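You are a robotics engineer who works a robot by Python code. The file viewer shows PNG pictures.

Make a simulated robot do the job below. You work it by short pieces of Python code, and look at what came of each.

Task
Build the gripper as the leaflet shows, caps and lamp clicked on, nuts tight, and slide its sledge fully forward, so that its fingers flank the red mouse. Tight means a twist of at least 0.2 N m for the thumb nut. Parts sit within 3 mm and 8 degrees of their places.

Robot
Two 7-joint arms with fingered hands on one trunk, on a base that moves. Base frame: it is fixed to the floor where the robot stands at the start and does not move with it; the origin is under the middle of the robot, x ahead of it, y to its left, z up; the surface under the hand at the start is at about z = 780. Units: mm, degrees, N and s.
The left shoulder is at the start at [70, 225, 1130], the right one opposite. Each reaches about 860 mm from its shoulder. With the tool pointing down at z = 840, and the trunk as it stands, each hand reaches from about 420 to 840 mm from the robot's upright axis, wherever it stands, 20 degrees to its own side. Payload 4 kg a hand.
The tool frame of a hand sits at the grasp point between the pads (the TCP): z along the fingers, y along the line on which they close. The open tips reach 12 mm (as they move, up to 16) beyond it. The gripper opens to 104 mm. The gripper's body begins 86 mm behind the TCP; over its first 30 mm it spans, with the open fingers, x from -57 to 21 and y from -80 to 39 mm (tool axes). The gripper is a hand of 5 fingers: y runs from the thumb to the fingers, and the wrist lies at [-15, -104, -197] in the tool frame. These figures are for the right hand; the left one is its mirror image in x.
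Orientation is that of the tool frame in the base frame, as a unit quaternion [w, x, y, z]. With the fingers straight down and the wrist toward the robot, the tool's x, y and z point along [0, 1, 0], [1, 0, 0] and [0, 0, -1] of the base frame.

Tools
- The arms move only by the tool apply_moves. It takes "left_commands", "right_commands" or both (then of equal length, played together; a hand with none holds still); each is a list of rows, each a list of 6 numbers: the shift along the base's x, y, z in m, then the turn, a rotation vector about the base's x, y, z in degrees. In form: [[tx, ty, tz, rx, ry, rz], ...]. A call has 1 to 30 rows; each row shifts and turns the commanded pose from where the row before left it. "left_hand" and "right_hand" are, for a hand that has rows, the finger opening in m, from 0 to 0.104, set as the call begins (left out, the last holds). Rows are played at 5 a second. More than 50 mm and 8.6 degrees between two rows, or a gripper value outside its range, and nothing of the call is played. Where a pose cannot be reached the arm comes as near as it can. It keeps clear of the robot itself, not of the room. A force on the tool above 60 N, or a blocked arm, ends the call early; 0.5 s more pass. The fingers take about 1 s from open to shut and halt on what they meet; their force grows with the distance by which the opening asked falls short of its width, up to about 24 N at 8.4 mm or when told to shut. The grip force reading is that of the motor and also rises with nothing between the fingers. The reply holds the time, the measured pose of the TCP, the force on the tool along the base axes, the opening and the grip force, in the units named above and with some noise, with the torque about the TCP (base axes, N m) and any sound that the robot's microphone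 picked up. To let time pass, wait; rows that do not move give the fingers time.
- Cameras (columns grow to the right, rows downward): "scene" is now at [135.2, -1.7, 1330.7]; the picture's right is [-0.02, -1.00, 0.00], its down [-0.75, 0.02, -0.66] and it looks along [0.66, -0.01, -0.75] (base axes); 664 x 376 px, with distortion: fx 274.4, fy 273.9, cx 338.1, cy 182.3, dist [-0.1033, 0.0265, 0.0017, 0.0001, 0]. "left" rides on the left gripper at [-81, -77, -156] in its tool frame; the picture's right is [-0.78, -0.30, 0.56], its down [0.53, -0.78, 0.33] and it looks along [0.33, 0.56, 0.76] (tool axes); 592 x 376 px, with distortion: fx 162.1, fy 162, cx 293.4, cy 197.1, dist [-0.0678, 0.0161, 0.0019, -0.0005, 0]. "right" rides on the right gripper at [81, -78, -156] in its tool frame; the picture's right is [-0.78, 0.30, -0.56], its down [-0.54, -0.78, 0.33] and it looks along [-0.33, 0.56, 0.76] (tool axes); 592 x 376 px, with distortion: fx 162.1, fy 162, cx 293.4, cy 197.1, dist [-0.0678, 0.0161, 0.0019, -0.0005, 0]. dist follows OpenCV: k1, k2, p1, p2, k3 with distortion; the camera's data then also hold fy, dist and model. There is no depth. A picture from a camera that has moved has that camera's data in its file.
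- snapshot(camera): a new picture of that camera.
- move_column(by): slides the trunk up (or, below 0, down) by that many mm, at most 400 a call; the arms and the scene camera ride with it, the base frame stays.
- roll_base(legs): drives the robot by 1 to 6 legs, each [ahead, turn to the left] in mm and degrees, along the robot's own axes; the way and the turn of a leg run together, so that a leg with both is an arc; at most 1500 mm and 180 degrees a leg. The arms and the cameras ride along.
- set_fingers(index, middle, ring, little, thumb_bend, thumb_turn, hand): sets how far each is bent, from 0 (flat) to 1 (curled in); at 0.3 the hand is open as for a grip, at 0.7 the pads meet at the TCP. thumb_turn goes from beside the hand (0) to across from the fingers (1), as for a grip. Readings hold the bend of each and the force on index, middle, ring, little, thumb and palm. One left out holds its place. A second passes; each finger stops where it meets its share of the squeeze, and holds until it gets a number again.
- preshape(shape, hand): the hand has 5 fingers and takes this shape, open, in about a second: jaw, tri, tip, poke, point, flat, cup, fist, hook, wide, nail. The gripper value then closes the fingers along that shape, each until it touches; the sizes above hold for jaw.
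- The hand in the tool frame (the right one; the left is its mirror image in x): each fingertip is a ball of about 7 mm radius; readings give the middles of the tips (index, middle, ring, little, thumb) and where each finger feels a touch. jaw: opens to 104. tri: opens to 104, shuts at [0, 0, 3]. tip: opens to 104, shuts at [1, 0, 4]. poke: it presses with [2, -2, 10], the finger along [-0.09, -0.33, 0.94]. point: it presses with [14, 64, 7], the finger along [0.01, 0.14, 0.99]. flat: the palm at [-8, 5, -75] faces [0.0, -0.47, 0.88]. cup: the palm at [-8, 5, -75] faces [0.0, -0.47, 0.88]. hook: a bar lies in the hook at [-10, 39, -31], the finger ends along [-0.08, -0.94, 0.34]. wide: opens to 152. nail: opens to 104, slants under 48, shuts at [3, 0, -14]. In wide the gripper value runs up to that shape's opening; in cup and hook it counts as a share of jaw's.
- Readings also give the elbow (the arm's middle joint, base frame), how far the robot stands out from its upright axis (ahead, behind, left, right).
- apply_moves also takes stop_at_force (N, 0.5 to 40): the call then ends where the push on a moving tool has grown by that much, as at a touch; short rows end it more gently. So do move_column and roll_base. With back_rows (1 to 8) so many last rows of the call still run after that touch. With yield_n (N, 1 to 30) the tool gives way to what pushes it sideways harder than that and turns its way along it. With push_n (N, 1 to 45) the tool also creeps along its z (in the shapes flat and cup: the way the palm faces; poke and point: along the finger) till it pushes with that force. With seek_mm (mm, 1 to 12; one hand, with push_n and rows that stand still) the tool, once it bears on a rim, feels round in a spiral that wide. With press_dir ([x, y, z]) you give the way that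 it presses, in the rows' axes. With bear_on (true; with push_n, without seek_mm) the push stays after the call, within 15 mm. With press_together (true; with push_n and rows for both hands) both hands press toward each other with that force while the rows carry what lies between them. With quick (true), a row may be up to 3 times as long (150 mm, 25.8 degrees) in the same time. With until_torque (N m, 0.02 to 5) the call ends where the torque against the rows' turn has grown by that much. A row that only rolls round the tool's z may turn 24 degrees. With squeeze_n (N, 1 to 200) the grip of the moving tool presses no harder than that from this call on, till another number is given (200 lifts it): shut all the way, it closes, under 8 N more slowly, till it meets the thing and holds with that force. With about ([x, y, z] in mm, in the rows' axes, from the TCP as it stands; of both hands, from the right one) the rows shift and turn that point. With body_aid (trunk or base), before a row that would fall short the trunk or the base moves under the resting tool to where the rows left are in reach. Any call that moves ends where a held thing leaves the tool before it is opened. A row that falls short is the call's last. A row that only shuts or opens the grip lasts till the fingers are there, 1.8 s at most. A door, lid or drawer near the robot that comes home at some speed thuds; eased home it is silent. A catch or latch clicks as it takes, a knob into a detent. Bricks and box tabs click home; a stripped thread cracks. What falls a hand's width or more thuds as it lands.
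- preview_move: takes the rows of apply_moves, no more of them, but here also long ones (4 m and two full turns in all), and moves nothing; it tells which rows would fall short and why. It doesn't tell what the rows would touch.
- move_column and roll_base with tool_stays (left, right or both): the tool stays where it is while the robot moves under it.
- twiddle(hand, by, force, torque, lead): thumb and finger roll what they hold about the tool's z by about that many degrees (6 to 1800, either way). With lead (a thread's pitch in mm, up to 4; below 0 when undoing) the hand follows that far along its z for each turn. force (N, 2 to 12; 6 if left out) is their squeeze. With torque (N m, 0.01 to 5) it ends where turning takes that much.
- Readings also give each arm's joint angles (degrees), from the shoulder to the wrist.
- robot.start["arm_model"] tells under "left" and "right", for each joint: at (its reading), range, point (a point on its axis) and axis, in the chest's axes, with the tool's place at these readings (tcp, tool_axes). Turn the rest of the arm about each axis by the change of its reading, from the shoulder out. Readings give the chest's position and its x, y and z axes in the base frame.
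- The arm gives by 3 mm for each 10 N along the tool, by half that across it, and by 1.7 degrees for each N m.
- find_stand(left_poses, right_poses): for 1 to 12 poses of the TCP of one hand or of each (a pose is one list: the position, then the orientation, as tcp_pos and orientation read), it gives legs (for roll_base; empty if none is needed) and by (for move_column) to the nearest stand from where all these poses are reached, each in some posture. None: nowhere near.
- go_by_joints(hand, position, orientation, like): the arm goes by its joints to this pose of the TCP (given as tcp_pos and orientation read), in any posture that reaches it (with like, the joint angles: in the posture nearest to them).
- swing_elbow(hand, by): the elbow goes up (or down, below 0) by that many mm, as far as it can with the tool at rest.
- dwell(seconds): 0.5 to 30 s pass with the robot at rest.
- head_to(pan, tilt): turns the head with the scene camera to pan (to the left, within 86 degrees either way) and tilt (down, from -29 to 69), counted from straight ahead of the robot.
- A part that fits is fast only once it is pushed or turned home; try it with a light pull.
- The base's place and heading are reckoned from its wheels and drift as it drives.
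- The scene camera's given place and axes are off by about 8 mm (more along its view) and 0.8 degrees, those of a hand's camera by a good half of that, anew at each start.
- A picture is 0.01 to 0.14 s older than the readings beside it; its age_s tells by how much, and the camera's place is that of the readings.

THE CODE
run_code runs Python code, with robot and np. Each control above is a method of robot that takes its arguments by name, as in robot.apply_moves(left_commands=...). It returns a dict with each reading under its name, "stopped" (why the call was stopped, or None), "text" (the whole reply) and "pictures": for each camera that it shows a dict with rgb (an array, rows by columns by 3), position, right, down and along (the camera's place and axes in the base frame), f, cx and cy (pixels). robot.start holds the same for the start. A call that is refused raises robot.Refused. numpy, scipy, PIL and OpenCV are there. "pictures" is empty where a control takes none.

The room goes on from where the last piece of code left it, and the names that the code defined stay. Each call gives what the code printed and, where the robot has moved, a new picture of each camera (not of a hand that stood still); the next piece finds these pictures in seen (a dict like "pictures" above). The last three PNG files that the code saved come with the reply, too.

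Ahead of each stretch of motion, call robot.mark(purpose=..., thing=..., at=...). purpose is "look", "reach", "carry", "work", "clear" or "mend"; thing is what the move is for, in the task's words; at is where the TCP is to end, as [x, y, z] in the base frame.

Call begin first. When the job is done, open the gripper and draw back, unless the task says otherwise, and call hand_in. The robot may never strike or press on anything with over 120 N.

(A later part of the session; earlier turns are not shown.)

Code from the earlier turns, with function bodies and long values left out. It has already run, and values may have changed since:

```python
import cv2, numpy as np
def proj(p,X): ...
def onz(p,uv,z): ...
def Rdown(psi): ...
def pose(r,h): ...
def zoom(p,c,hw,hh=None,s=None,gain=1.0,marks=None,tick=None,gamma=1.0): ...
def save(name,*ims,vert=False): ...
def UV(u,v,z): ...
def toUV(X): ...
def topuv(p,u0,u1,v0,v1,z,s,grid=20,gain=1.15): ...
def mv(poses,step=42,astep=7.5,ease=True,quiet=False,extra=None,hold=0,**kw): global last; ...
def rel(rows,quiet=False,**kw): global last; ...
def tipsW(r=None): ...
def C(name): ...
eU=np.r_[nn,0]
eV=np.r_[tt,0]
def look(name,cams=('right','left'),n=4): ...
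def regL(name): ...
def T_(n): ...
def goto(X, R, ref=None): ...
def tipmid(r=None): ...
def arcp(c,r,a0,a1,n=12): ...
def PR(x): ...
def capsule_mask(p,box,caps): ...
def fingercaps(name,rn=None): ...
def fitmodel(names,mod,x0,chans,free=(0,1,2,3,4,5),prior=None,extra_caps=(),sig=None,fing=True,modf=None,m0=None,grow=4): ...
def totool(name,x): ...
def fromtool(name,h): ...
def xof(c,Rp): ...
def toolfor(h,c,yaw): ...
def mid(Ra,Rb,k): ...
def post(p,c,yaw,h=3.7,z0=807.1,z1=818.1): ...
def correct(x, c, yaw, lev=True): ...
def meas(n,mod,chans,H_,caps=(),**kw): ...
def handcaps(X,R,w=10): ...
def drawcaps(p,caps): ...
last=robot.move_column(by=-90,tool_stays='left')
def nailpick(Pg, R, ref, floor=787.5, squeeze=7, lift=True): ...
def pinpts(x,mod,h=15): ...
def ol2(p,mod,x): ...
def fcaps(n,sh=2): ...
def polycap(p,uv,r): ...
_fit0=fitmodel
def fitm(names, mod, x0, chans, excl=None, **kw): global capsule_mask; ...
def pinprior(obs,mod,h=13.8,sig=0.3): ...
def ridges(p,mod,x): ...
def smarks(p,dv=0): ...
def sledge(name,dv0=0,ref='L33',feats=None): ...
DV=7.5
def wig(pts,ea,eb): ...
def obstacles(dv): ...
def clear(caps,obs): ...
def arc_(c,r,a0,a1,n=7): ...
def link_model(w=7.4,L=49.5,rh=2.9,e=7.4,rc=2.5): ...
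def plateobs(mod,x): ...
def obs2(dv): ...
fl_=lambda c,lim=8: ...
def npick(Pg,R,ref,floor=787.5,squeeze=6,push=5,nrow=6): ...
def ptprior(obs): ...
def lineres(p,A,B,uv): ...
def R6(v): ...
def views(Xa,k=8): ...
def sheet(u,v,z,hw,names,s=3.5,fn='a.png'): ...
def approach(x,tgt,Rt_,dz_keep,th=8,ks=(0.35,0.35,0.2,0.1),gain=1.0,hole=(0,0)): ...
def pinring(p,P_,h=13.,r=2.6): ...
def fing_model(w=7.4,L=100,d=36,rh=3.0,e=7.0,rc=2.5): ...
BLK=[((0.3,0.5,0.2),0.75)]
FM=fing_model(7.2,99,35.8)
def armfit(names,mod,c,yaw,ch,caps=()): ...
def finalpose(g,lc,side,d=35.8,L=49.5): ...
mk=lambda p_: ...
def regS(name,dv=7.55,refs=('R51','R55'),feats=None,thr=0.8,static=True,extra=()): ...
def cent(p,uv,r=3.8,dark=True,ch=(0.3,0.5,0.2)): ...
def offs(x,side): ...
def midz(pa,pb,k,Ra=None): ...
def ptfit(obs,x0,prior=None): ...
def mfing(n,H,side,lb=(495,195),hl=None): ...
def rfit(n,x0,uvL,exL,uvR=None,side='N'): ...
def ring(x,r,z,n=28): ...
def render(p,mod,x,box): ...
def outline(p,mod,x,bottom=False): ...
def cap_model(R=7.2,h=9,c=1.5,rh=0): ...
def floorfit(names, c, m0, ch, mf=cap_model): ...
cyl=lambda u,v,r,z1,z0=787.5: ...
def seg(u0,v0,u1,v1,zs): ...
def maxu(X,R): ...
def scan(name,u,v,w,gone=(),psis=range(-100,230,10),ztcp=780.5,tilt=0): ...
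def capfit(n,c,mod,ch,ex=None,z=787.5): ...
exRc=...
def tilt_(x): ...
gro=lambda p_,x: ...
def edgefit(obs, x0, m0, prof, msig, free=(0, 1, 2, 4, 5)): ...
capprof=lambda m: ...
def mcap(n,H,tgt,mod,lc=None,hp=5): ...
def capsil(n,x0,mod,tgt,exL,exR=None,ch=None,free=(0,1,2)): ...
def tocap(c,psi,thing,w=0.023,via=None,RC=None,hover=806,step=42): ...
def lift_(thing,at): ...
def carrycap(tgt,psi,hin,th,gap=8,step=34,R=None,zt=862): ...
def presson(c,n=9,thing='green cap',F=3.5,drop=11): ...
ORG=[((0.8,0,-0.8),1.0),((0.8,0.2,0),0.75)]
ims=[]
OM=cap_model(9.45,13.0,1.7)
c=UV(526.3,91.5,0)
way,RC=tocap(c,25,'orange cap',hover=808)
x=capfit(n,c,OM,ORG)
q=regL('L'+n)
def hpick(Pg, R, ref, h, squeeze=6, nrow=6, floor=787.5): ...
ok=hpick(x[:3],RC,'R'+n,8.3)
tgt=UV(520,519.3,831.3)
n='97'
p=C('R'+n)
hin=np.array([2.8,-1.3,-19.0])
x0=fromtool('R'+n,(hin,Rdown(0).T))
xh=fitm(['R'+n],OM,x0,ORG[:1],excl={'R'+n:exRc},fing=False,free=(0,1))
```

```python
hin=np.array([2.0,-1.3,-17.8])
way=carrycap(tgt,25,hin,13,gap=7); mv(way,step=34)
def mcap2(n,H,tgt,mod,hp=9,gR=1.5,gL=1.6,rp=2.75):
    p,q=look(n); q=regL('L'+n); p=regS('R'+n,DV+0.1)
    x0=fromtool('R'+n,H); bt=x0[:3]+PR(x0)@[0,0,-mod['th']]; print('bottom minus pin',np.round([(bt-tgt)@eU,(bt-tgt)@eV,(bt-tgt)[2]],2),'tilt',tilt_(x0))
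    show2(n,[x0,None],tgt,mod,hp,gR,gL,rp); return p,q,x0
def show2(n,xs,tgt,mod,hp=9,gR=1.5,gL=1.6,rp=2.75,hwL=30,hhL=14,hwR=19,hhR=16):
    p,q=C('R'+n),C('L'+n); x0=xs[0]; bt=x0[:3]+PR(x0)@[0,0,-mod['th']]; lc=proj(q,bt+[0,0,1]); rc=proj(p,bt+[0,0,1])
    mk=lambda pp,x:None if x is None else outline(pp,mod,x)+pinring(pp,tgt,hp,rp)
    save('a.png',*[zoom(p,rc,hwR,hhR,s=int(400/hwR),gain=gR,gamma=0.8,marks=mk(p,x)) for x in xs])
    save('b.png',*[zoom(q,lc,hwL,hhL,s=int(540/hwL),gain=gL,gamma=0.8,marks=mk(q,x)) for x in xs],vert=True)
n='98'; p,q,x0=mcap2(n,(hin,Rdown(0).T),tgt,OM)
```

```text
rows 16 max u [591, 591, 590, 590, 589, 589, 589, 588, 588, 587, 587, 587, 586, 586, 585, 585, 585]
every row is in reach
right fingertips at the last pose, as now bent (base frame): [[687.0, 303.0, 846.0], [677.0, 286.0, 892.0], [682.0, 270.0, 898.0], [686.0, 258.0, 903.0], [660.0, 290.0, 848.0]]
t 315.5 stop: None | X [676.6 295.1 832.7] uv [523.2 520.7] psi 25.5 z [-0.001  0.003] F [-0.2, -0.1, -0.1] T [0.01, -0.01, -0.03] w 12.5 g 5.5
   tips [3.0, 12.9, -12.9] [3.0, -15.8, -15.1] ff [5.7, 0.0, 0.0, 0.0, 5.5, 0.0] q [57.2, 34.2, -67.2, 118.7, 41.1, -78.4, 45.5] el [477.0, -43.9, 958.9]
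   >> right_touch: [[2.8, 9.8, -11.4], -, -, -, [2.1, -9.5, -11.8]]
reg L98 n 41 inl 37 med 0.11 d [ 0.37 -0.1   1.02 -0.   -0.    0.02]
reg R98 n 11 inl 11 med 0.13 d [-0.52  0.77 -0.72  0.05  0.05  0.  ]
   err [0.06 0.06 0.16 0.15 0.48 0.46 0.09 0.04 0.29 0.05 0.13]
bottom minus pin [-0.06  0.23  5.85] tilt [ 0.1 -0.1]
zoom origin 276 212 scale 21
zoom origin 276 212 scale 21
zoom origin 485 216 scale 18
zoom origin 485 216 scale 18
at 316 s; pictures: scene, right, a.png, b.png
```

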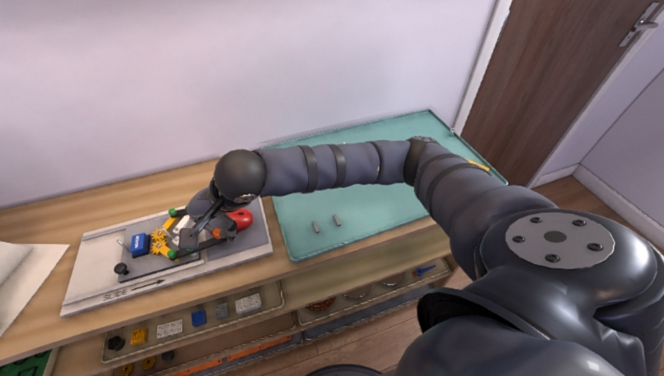

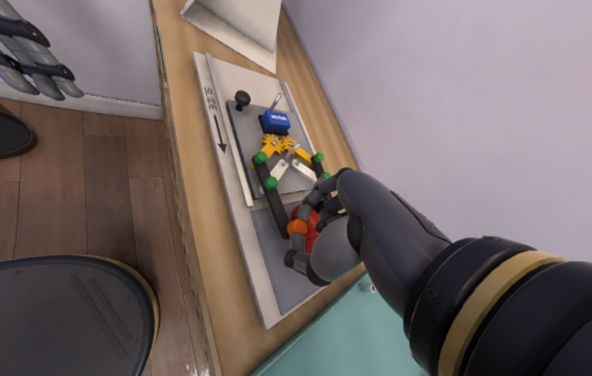

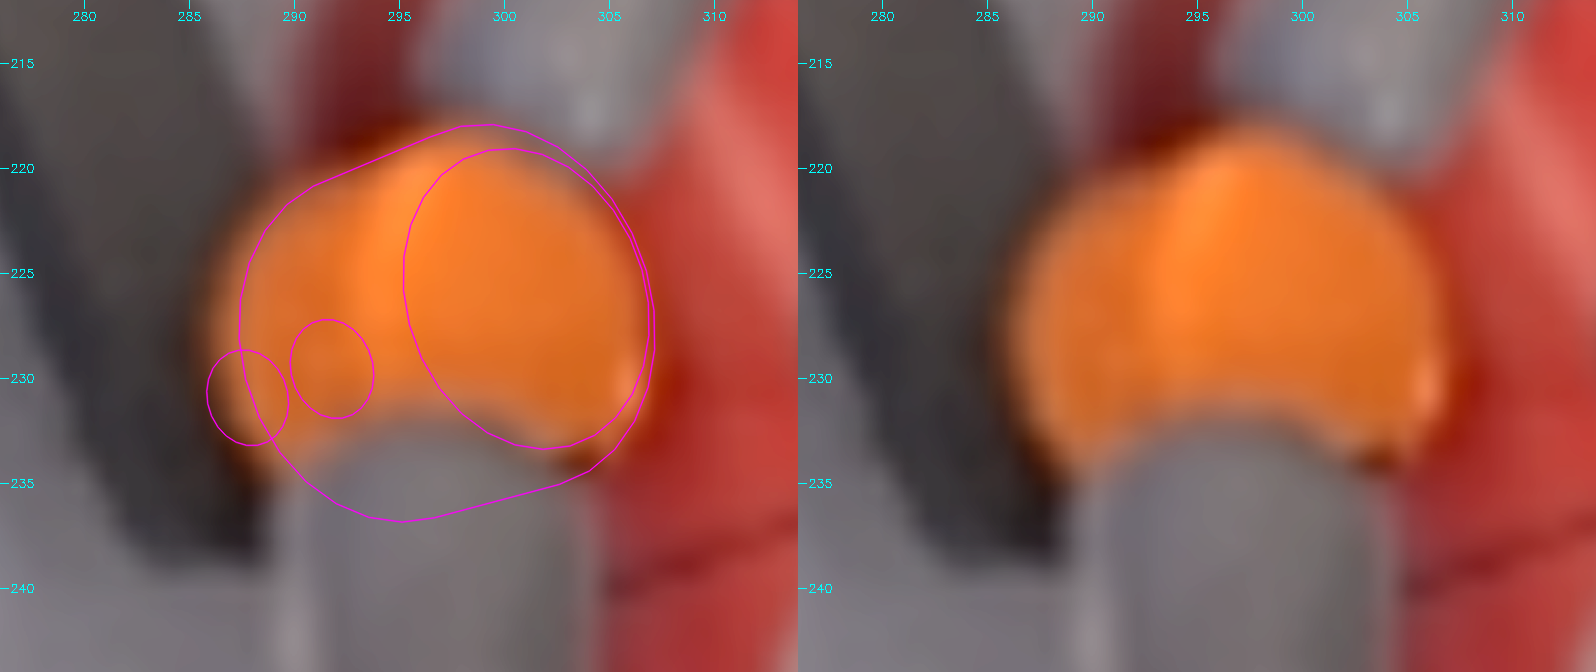

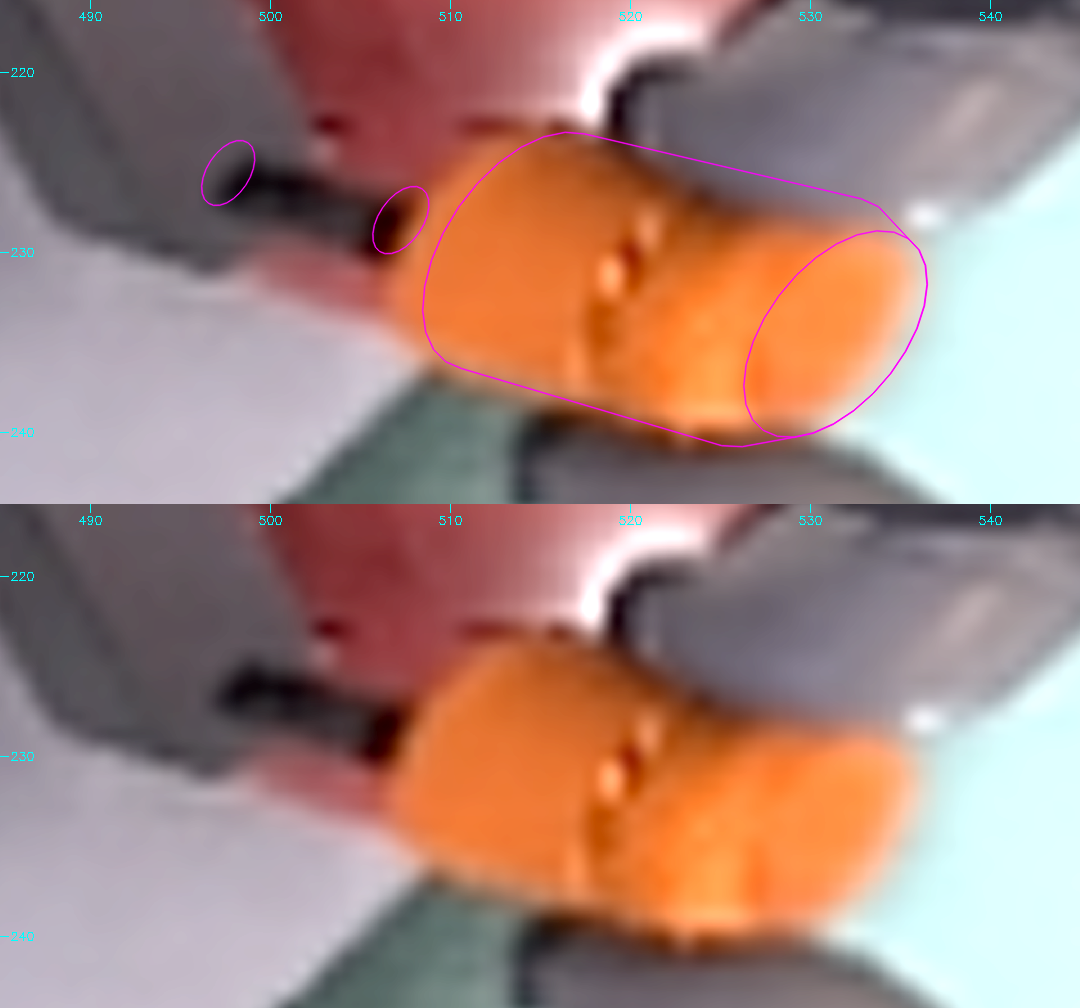

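```python
exL5=[[(518,218),(545,212),(545,222),(537,229),(530,229.5),(524,228.5),(520,226),(518,223)],[(513,239.5),(519,239.3),(526,240.5),(533,241),(538,247),(512,247)],[(495,223),(505,225),(505,231),(495,229)]]
exR5=[[(288,238),(291,234),(295,231),(299,231),(303,234),(305,240),(305,260),(284,260)],[(296,217),(301,219),(305,221.5),(312,208),(298,208)]]
OR2=[((0.3,0.7,-1.0),1.0),((0.8,0.2,0),0.75)]
for ch_ in (OR2[:1],OR2,[((0.6,0.6,-1.0),1.0)]):
    x=fitm(['R'+n,'L'+n],OM,x0,ch_,excl={'L'+n:exL5,'R'+n:exR5},fing=False,free=(0,1,2,4,5),prior=lambda x:(x[4:]-x0[4:])/8,modf=lambda m:cap_model(*m,1.7),m0=[9.45,13.5])
    print(tilt_(x),totool('R'+n,x)[0])
q96=C('L96')
save('c.png',zoom(q96,proj(q96,tgt-[0,0,4]),14,9,s=34,gain=2.2,gamma=0.7,marks=pinring(q96,tgt,8.3,2.75)),np.array(topuv(p,495,545,500,635,823,7,grid=10,gain=2.2)),vert=True)
print(FM)
```

```text
fit ['R98', 'L98'] uv [517.86 520.58 850.23] yaw,rx,ry [25.4 -6.1 -4.6] se [0.31 0.37 0.33 2.15 2.18 0.21 0.54] m [ 8.35 14.06] cost 33.9
[-6.5  4. ] [  4.26581905  -1.96168432 -17.87302116]
fit ['R98', 'L98'] uv [517.55 521.03 851.25] yaw,rx,ry [25.4 -8.7 -3.8] se [0.21 0.23 0.18 1.17 1.25 0.12 0.27] m [ 8.31 15.47] cost 142.2
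[-6.7  6.7] [  4.80270746  -1.85355274 -18.89348156]
fit ['R98', 'L98'] uv [517.66 520.84 850.59] yaw,rx,ry [25.4 -6.  -4.1] se [0.25 0.32 0.25 1.45 1.66 0.17 0.38] m [ 8.06 14.8 ] cost 59.9
[-6.   4.1] [  4.58702439  -1.9192976  -18.22488287]
zoom origin 489 218 scale 34
{'pol': [array([[ -4.5       ,   7.2       ],
       [ -5.75      ,   6.86506351],
       [ -6.66506351,   5.95      ],
       [ -7.        ,   4.7       ],
       [ -7.        ,  -4.7       ],
       [ -6.66506351,  -5.95      ],
       [ -5.75      ,  -6.86506351],
       [ -4.5       ,  -7.2       ],
       [ 99.        ,  -7.2       ],
       [101.02847441,  -6.90834941],
       [102.89261389,  -6.05702544],
       [104.44139694,  -4.71499728],
       [105.54935037,  -2.99098809],
       [106.12671438,  -1.02466684],
       [106.12671438,   1.02466684],
       [105.54935037,   2.99098809],
       [104.44139694,   4.71499728],
       [102.89261389,   6.05702544],
       [101.02847441,   6.90834941],
       [ 99.        ,   7.2       ]])], 'holes': [array([[ 3.        ,  0.        ],
       [ 2.89777748,  0.77645714],
       [ 2.59807621,  1.5       ],
       [ 2.12132034,  2.12132034],
       [ 1.5       ,  2.59807621],
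       [ 0.77645714,  2.89777748],
       [ 0.        ,  3.        ],
       [-0.77645714,  2.89777748],
       [-1.5       ,  2.59807621],
       [-2.12132034,  2.12132034],
       [-2.59807621,  1.5       ],
       [-2.89777748,  0.77645714],
       [-3.        ,  0.        ],
       [-2.89777748, -0.77645714],
       [-2.59807621, -1.5       ],
       [-2.12132034, -2.12132034],
       [-1.5       , -2.59807621],
       [-0.77645714, -2.89777748],
       [-0.        , -3.        ],
       [ 0.77645714, -2.89777748],
       [ 1.5       , -2.59807621],
       [ 2.12132034, -2.12132034],
       [ 2.59807621, -1.5       ],
       [ 2.89777748, -0.77645714]]), array([[38.8       ,  0.        ],
       [38.69777748,  0.77645714],
       [38.39807621,  1.5       ],
       [37.92132034,  2.12132034],
       [37.3       ,  2.59807621],
       [36.57645714,  2.89777748],
       [35.8       ,  3.        ],
       [35.02354286,  2.89777748],
       [34.3       ,  2.59807621],
       [33.67867966,  2.12132034],
       [33.20192379,  1.5       ],
       [32.90222252,  0.77645714],
       [32.8       ,  0.        ],
       [32.90222252, -0.77645714],
       [33.20192379, -1.5       ],
       [33.67867966, -2.12132034],
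       [34.3       , -2.59807621],
       [35.02354286, -2.89777748],
       [35.8       , -3.        ],
       [36.57645714, -2.89777748],
       [37.3       , -2.59807621],
       [37.92132034, -2.12132034],
       [38.39807621, -1.5       ],
       [38.69777748, -0.77645714]])], 'th': 8, 'L': 99}
at 316 s; pictures: c.png
```

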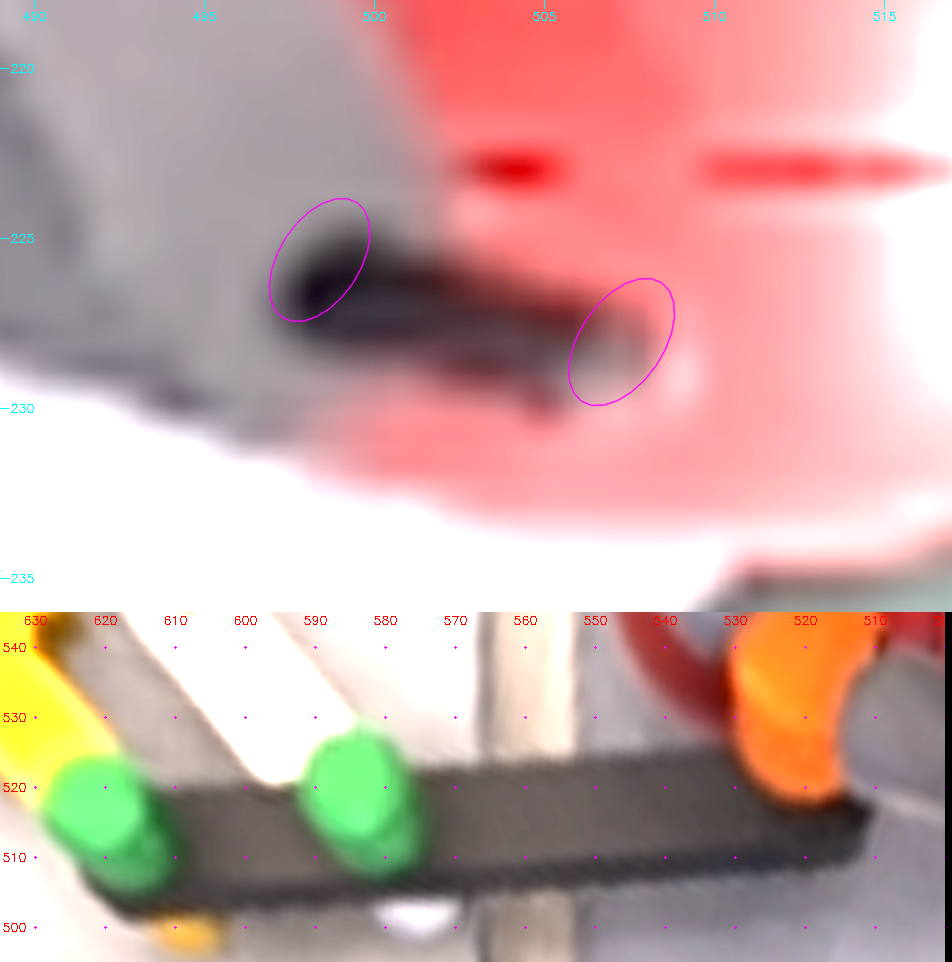

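```python
a_=UV(511.2,617.2,823); b_=UV(519,519,823); yaw=np.degrees(np.arctan2(*(b_-a_)[1::-1]))
xf0=np.r_[a_,yaw,0,0]
capsx=[(UV(511.2,617.2,826),UV(511.2,617.2,830),8.5),(UV(514.3,581.5,826),UV(514.3,581.5,830),8.5)]
xf=_fit0(['R98'],FM,xf0,BLK,free=(0,1,3),extra_caps=capsx+[(x0[:3]-[0,0,9],x0[:3]-[0,0,4],11.5)])
print(toUV(xf[:3]+PR(xf)@[99,0,0]))
xf2=_fit0(['R98','L96'],FM,xf0,BLK,free=(0,1,2,3,4,5),extra_caps=capsx+[(x0[:3]-[0,0,9],x0[:3]-[0,0,4],11.5),(tgt,tgt-[0,0,7],3.5)],fing=False)
pb=xf2[:3]+PR(xf2)@[99,0,0]; pt=xf2[:3]+PR(xf2)@[99,0,8.5]; print(toUV(pb),toUV(pt))
for z in (823,822):
    print(z,toUV(onz(q96,(498.6,226.4),z)),toUV(onz(q96,(506.8,228.5),z+8.5)))
save('a.png',zoom(p,(278,200),35,48,s=8,gain=2,gamma=0.8,marks=outline(p,FM,xf2,True)),zoom(q96,(485,203),35,36,s=10,gain=2,gamma=0.8,marks=outline(q96,FM,xf2,True)+pinring(q96,pt,8.5,2.75)))
```

```text
fit ['R98'] uv [512.24 615.58 823.  ] yaw,rx,ry [-106.8    0.     0. ] se [0.42 0.94 0.4 ] m [] cost 58.2
[519.97104096 516.88672697 823.        ]
fit ['R98', 'L96'] uv [511.97 616.31 822.68] yaw,rx,ry [-107.3   -3.5   -6. ] se [0.42 0.64 0.41 0.47 0.99 1.8 ] m [] cost 165.0
[518.65446333 517.5710222  825.26148073] [517.6345711  517.72274156 833.69870783]
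823 [519.85547889 517.76013192 823.        ] [518.84608479 519.69981215 831.5       ]
822 [521.13842444 515.76339332 822.        ] [520.20331782 517.59022247 830.5       ]
zoom origin 243 152 scale 8
zoom origin 450 167 scale 10
at 316 s; pictures: a.png
```

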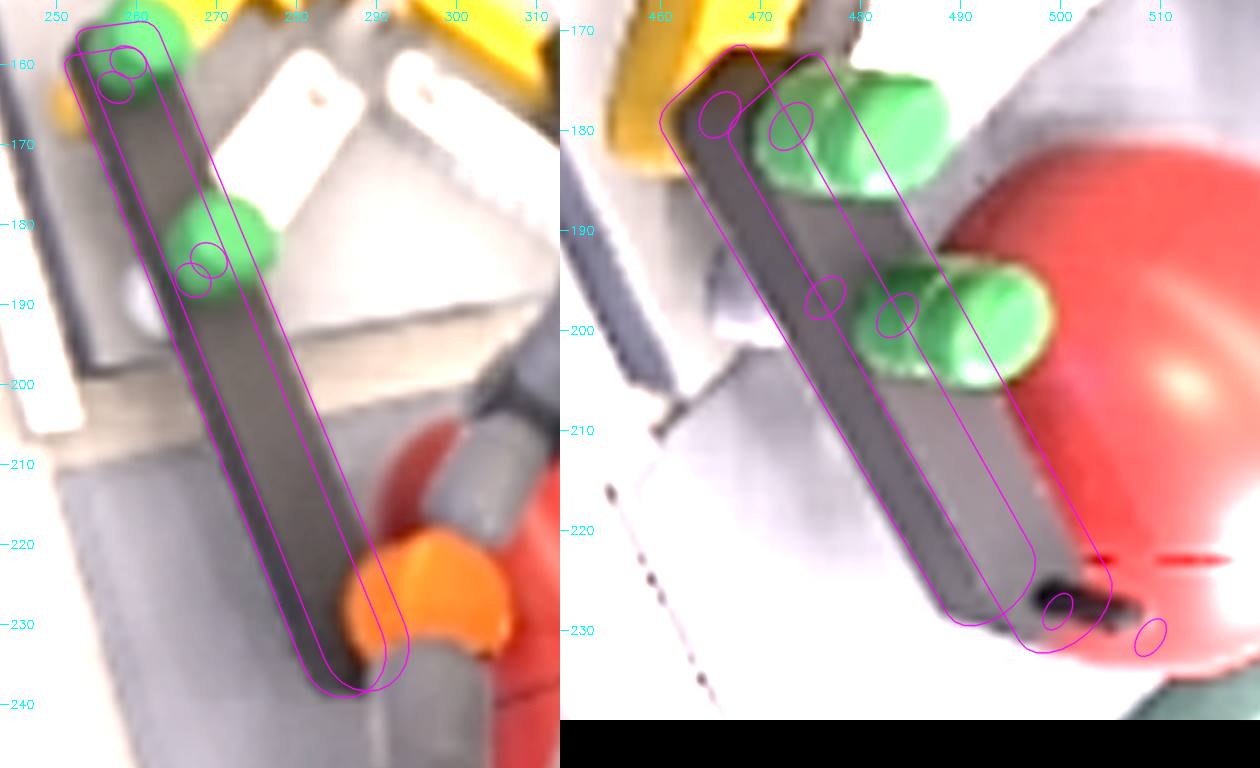

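```python
tgt=UV(519.8,518.1,830.8)
obs=[('L98',2,[(506.6,232.5),(507.3,230),(509,227.3),(511.5,224.8),(514,223.2),(507.3,234.8),(509,236.5)]),
     ('L98',0,[(535.7,231),(534.6,234),(532.8,236.8),(530.5,239)]),
     ('L98',1,[(522,240),(524,240.3)]),
     ('R98',2,[(286,228),(286.5,225),(288,222.3),(290,220.6),(286.7,231.5),(288.7,234.5)]),
     ('R98',1,[(306.6,228),(306.1,225),(304.5,222.3),(297.5,217.8),(295,218.7),(306.6,231)])]
prof=lambda m:[(m[0]-m[2],0),(m[0],-m[2]),(m[0],-m[1])]
xe,m=edgefit(obs,x0,[9.45,13.3,1.7],prof,[0.3,1,0.4])
M2=cap_model(*m); bt=xe[:3]+PR(xe)@[0,0,-m[1]]; print('bottom-pin',np.round([(bt-tgt)@eU,(bt-tgt)@eV,(bt-tgt)[2]],2),totool('R98',xe)[0])
xe2,m2=edgefit(obs,x0,[9.45,13.3,1.7],prof,[0.3,1,0.4],free=(0,1,2))
bt=xe2[:3]+PR(xe2)@[0,0,-m2[1]]; print('bottom-pin',np.round([(bt-tgt)@eU,(bt-tgt)@eV,(bt-tgt)[2]],2),totool('R98',xe2)[0])
show2(n,[xe,None],tgt,M2,hp=7.8)
```

```text
edgefit top [519.3  519.59 849.47] tilt [-0.5 -1.2] m [ 9.72 13.34  1.71] se [0.25 0.3  0.24 1.4  1.24 0.16 0.34 0.35] rms 0.76
bottom-pin [-0.38  1.77  5.33] [  2.53447715  -1.70294114 -17.11621398]
edgefit top [519.39 519.7  849.41] tilt [ 0.1 -0.1] m [ 9.74 13.24  1.73] se [0.19 0.22 0.22 0.15 0.26 0.32] rms 0.79
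bottom-pin [-0.44  1.62  5.37] [  2.54627705  -1.55637555 -17.05349354]
zoom origin 275 212 scale 21
zoom origin 275 212 scale 21
zoom origin 484 216 scale 18
zoom origin 484 216 scale 18
at 316 s; pictures: a.png, b.png
```

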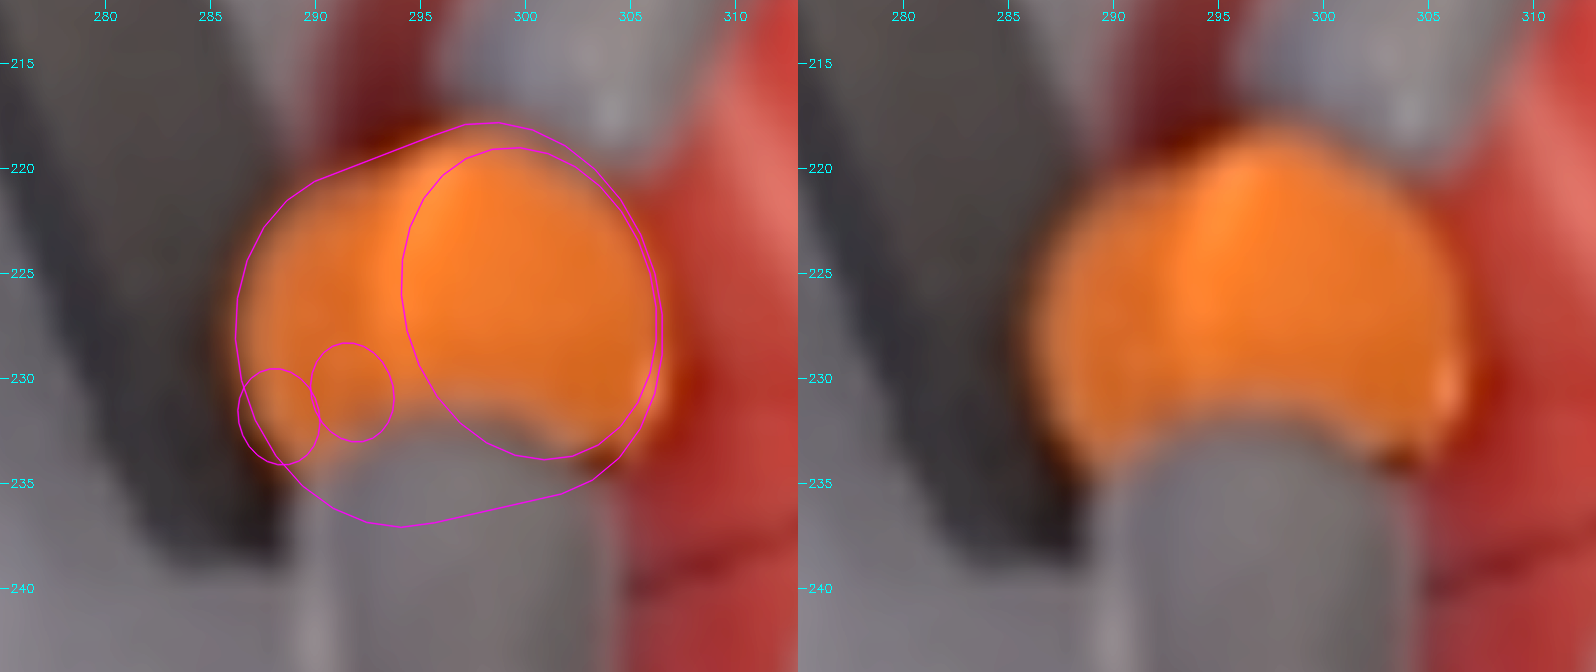

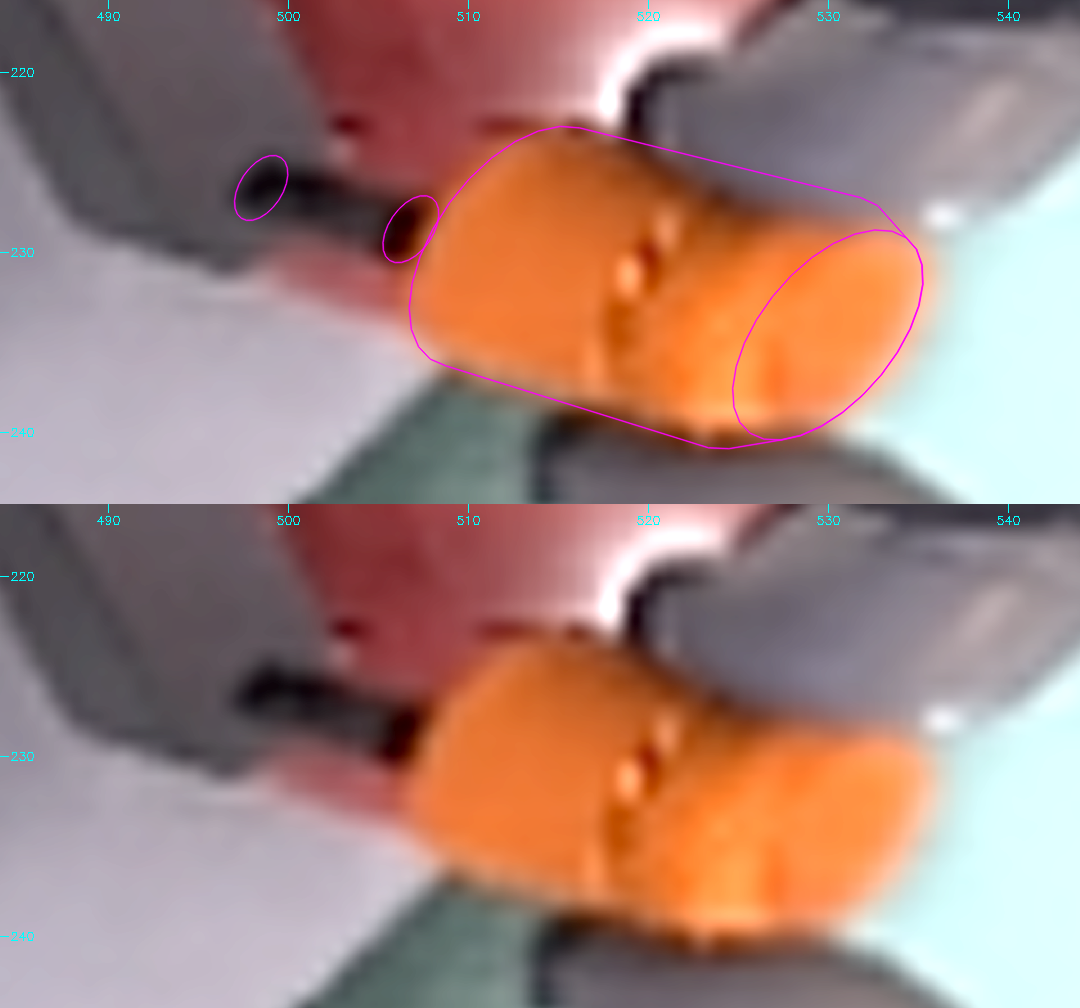

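```python
OM=M2
s_=presson(0.3*eU-1.45*eV,thing='orange cap',F=3.2,drop=13); print(s_)
n='99'; H=totool('R98',xe); p,q,x0=mcap2(n,H,tgt,OM,hp=7.8)
save('c.png',zoom(q,proj(q,UV(515,570,820)),55,45,s=9,gain=1.6,gamma=0.8),zoom(C('L98'),proj(q,UV(515,570,820)),55,45,s=9,gain=1.6,gamma=0.8))
```

```text
t 318.5 stop: stopped in row 11 (right hand): the force on the tool changed by as much as was asked; the commanded pose now lies on the row's line, as far along as the tool got | X [675.4 293.1 818.6] uv [522.8 518.4] psi 25.5 z [-0.001  0.003] F [0.9, -0.9, 0.4] T [0.03, 0.03, 0.01] w 13.9 g 6.2
   tips [3.0, 14.0, -14.3] [2.0, -15.6, -15.8] ff [7.2, 0.0, 0.0, 0.1, 7.7, 0.1] q [55.6, 34.5, -67.8, 118.1, 39.4, -76.7, 45.3] el [472.3, -45.9, 955.0]
   >> right_touch: [[2.8, 8.9, -10.8], -, -, -, [2.1, -10.5, -13.1]]
   >> stopped in row 11 (right hand): the force on the tool changed by as much as was asked; the commanded pose now lies on the row's line, as far along as the tool got
False
reg L99 n 40 inl 36 med 0.13 d [ 0.4  -0.06  0.99 -0.   -0.01  0.02]
reg R99 n 11 inl 7 med 0.37 d [-0.62 -0.46 -0.68  0.04  0.05 -0.05]
   err [0.37 0.39 1.05 0.94 0.65 0.54 0.09 0.07 0.35 0.1  0.24]
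bottom minus pin [  0.01   1.28 -10.05] tilt [-0.6 -1.5]
zoom origin 275 212 scale 21
zoom origin 275 212 scale 21
zoom origin 467 211 scale 18
zoom origin 467 211 scale 18
zoom origin 428 158 scale 9
zoom origin 428 158 scale 9
at 318 s; pictures: scene, right, a.png, b.png, c.png
```

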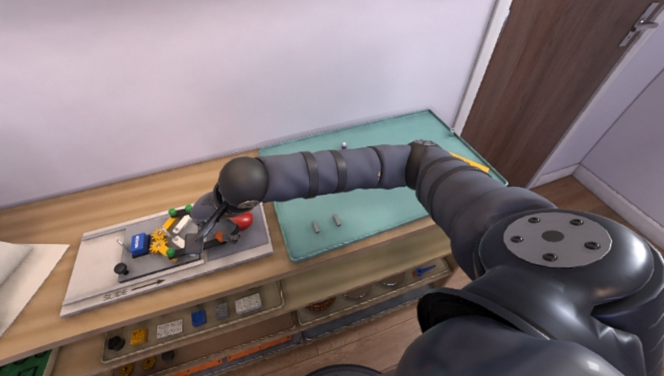

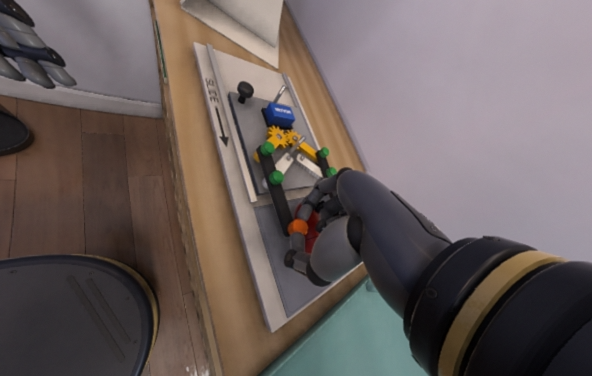

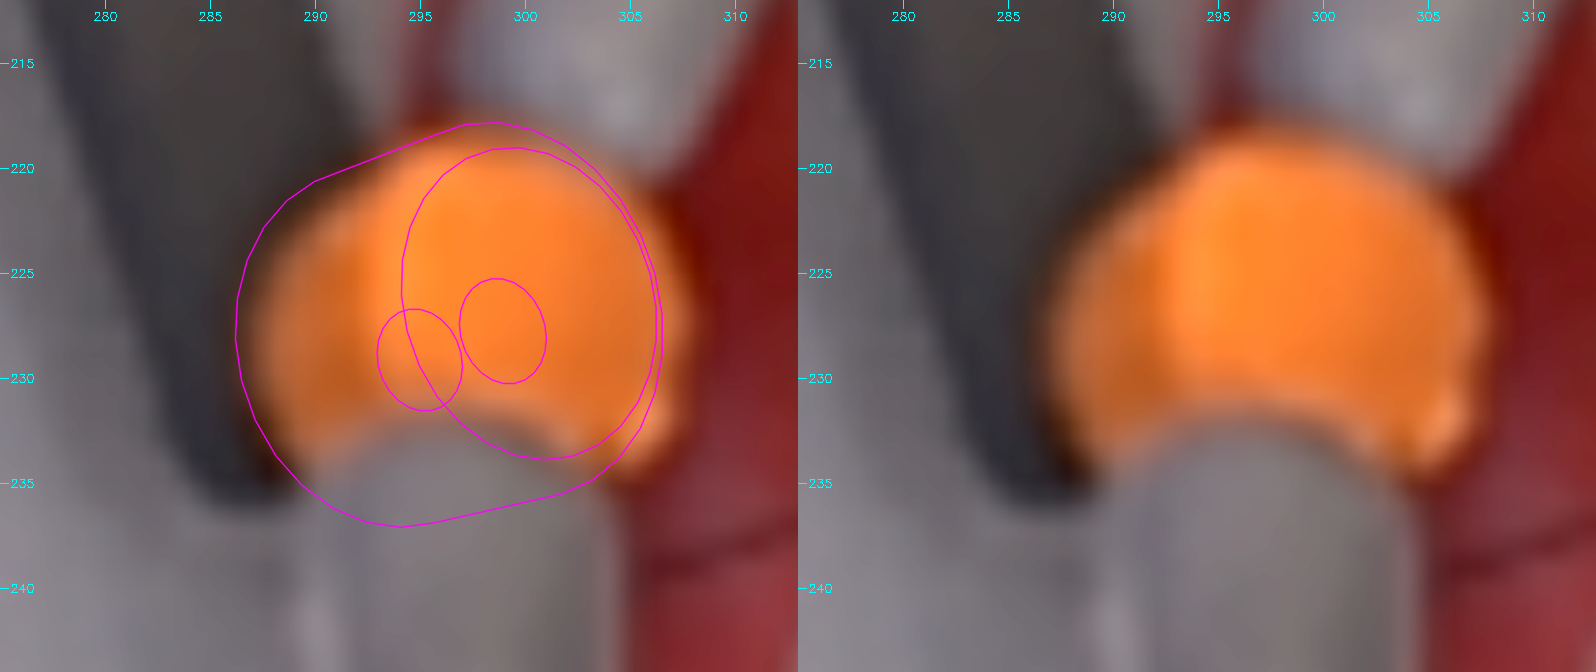

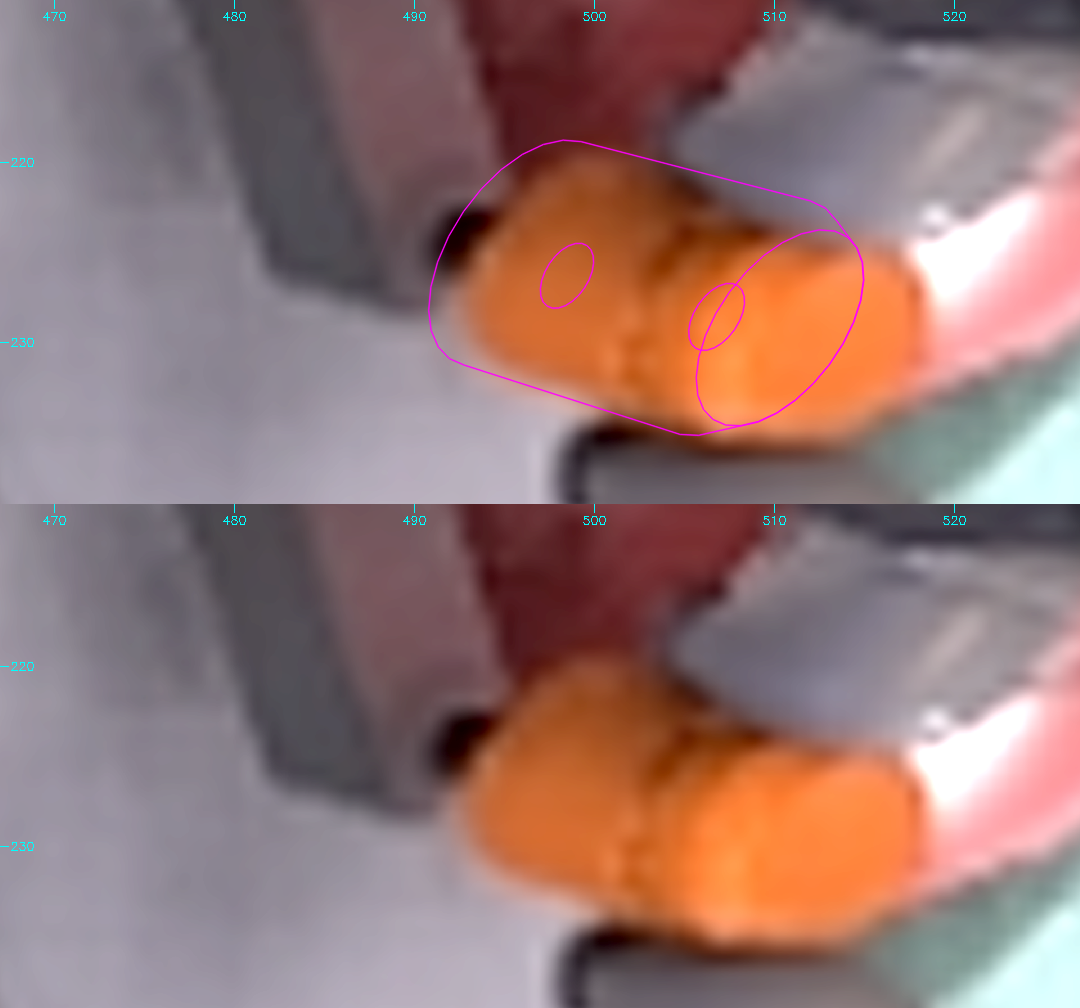

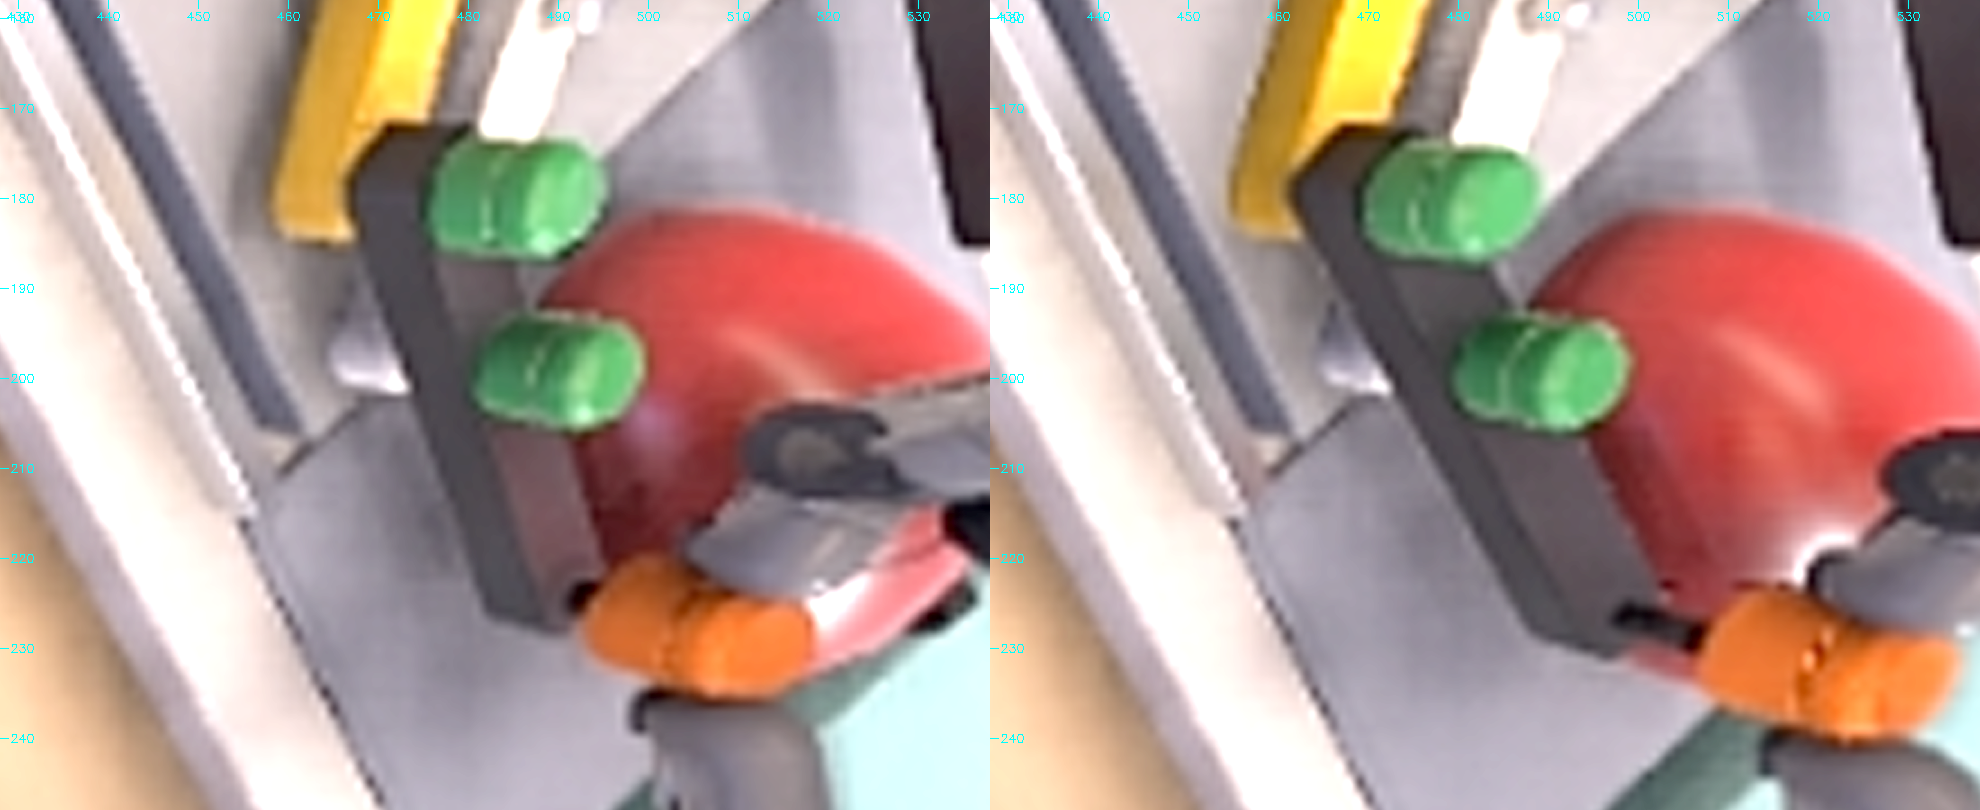

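```python
obs=[('L99',2,[(492.7,227.5),(493.6,224.8),(495.5,222),(498,220),(500,219.6),(493.2,230.2),(495,231.8)]),
     ('L99',0,[(518.5,228.5),(517.7,225.5),(517.3,232),(515,234.3)]),
     ('R99',2,[(287,229),(287.3,226),(289,223.2),(291.5,221.3),(287.8,232),(289.3,234.3)]),
     ('R99',1,[(293.5,219.5),(296,218),(299,218),(302.5,219.3),(306,222.5),(307.6,226),(307.7,229),(307,232.5)])]
prof=lambda m:[(m[0]-m[2],0),(m[0],-m[2]),(m[3],-m[1])]
xe9,m9=edgefit(obs,x0,[9.8,13.3,1.7,9.0],prof,[0.6,1,0.4,0.6])
M9=dict(prof=prof(m9),th=m9[1],rh=0,L=0); bt=xe9[:3]+PR(xe9)@[0,0,-m9[1]]; print('bottom',np.round(toUV(bt),2),totool('R99',xe9)[0])
xf3=_fit0(['R99'],FM,np.r_[UV(511.5,616,827),yaw,5.3,2],BLK,free=(0,1,3),extra_caps=[(UV(511.2,616,830),UV(511.2,616,835),9),(UV(514.3,581.5,826),UV(514.3,581.5,830),8.5),(xe9[:3]-[0,0,9],xe9[:3]-[0,0,4],11.5)])
print(PR(xf3)[:,0]); pb=xf3[:3]+PR(xf3)@[99,0,0]; pt=xf3[:3]+PR(xf3)@[99,0,7.8]; print(toUV(pb),toUV(pt))
for z in (816,817,818,819): print(z,np.round(toUV(onz(q,(492.6,224.4),z)),1))
save('a.png',zoom(p,(283,195),35,50,s=8,gain=2,gamma=0.8,marks=outline(p,FM,xf3,True)+outline(p,M9,xe9)),zoom(q,(490,203),35,36,s=11,gain=2,gamma=0.8,marks=outline(q,FM,xf3,True)+pinring(q,pt,7.8,2.75)+outline(q,M9,xe9)))
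```

```text
edgefit top [519.44 519.76 836.31] tilt [-0.8 10.7] m [ 9.78 12.63  1.97 10.4 ] se [0.46 0.37 0.01 2.88 3.12 0.25 0.47 0.38 0.39] rms 0.95
bottom [519.63 517.39 823.91] [  3.21166264  -1.31955372 -19.3329902 ]
fit ['R99'] uv [512.55 617.04 827.  ] yaw,rx,ry [-108.6    5.3    2. ] se [0.5  0.71 0.43] m [] cost 77.3
[-0.32065557 -0.94411058 -0.07638862]
[516.92235851 518.42378677 819.43752691] [517.43728418 517.85139026 827.19943478]
816 [521.3 516.5 816. ]
817 [520.  518.4 817. ]
818 [518.8 520.4 818. ]
819 [517.6 522.3 819. ]
zoom origin 248 145 scale 8
zoom origin 455 167 scale 11
at 318 s; pictures: a.png
```

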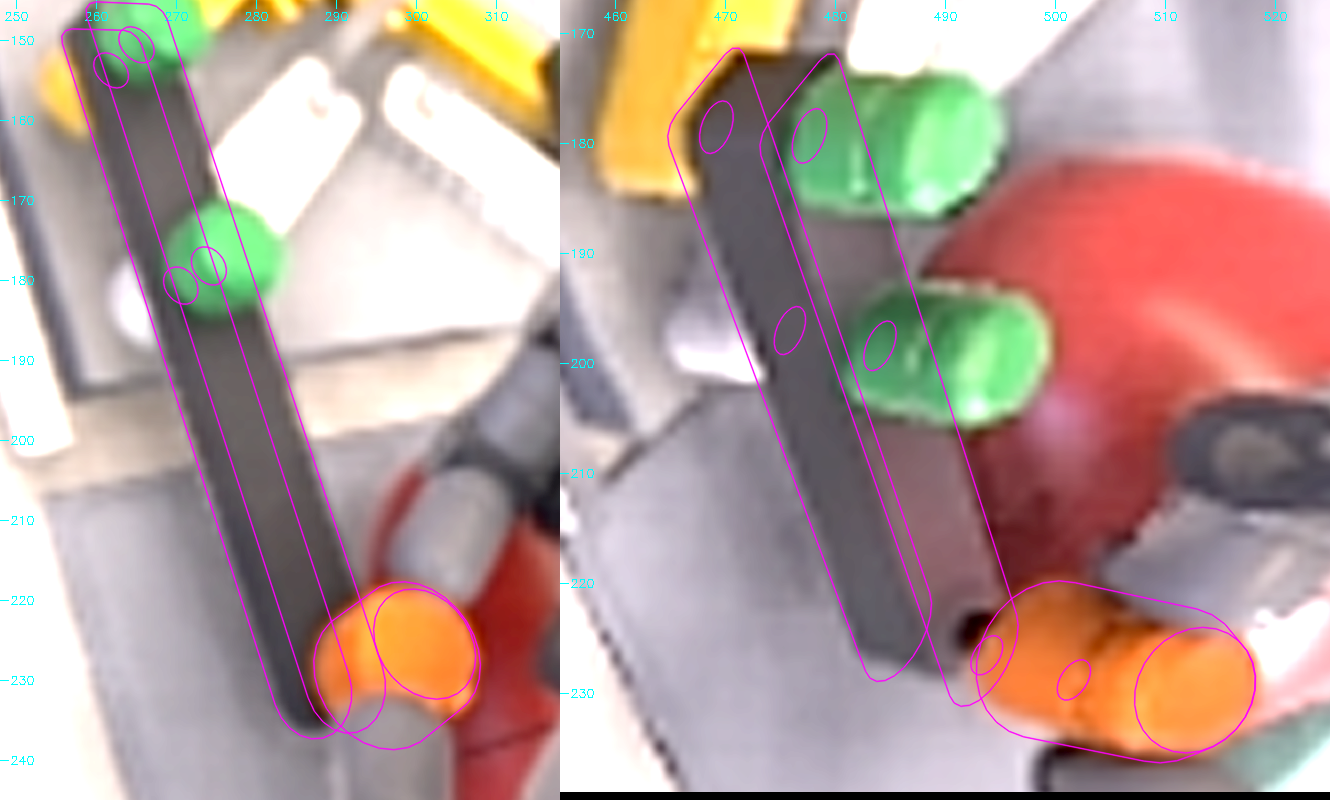

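```python
exL6=[[(503,214),(520,212),(521,224),(515,224.5),(509,224),(505,222)],[(498,235),(503,234.6),(509,236),(515,236),(519,243),(497,243)],[(489,221),(494,221),(493.5,225),(491,228),(488,228)]]
OM=cap_model(9.5,13.2,1.7)
xs=[]
for ch_ in (OR2,[((1,0,0),0.8),((0,1,0),0.8),((0,0,1),0.9)],[((0,1,0),0.8),((1,0,-1),1.0)]):
    x=fitm(['R99','L99'],OM,xe9,ch_,excl={'L99':exL6,'R99':exR5},fing=False,free=(0,1,2,4,5))
    bt=x[:3]+PR(x)@[0,0,-13.2]; print(tilt_(x),totool('R99',x)[0],np.round(toUV(bt),1)); xs.append(x)
q=C('L99'); q8=C('L98')
g=lambda pp,c:zoom({'rgb':np.repeat(pp['rgb'][:,:,1:2],3,2)},c,20,12,s=20,gain=2.2,gamma=1.2)
save('a.png',np.hstack([zoom(q,(505,227),20,12,s=20,gain=1.0,marks=outline(q,OM,xs[1])),g(q,(505,227))]),np.hstack([zoom(q8,(521,231),20,12,s=20,gain=1.0,marks=outline(q8,OM,xe)),g(q8,(521,231))]),vert=True)
save('b.png',zoom(p,(297,227),16,13,s=24,gain=1.0,marks=outline(p,OM,xs[1])),g(p,(297,227)))
```

```text
fit ['R99', 'L99'] uv [517.74 520.21 836.44] yaw,rx,ry [ 25.4 -17.   -6.7] se [0.21 0.19 0.2  1.3  1.61] m [] cost 144.1
[-12.2  13.2] [  4.76184126  -2.15036852 -19.46456271] [520.6 517.2 823.9]
fit ['R99', 'L99'] uv [517.16 520.17 836.68] yaw,rx,ry [ 25.4 -19.9  -3.8] se [0.18 0.18 0.17 1.07 1.42] m [] cost 336.6
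[-10.6  16.8] [  5.15130218  -2.58120456 -19.69601323] [519.6 516.3 824.3]
fit ['R99', 'L99'] uv [517.58 520.12 836.49] yaw,rx,ry [ 25.4 -16.4  -9.7] se [0.19 0.19 0.19 1.1  1.42] m [] cost 190.8
[-14.7  11.5] [  4.8169627   -2.33543911 -19.51363409] [521.  517.5 824. ]
zoom origin 485 215 scale 20
zoom origin 485 215 scale 20
zoom origin 501 219 scale 20
zoom origin 501 219 scale 20
zoom origin 281 214 scale 24
zoom origin 277 215 scale 20
at 318 s; pictures: a.png, b.png
```

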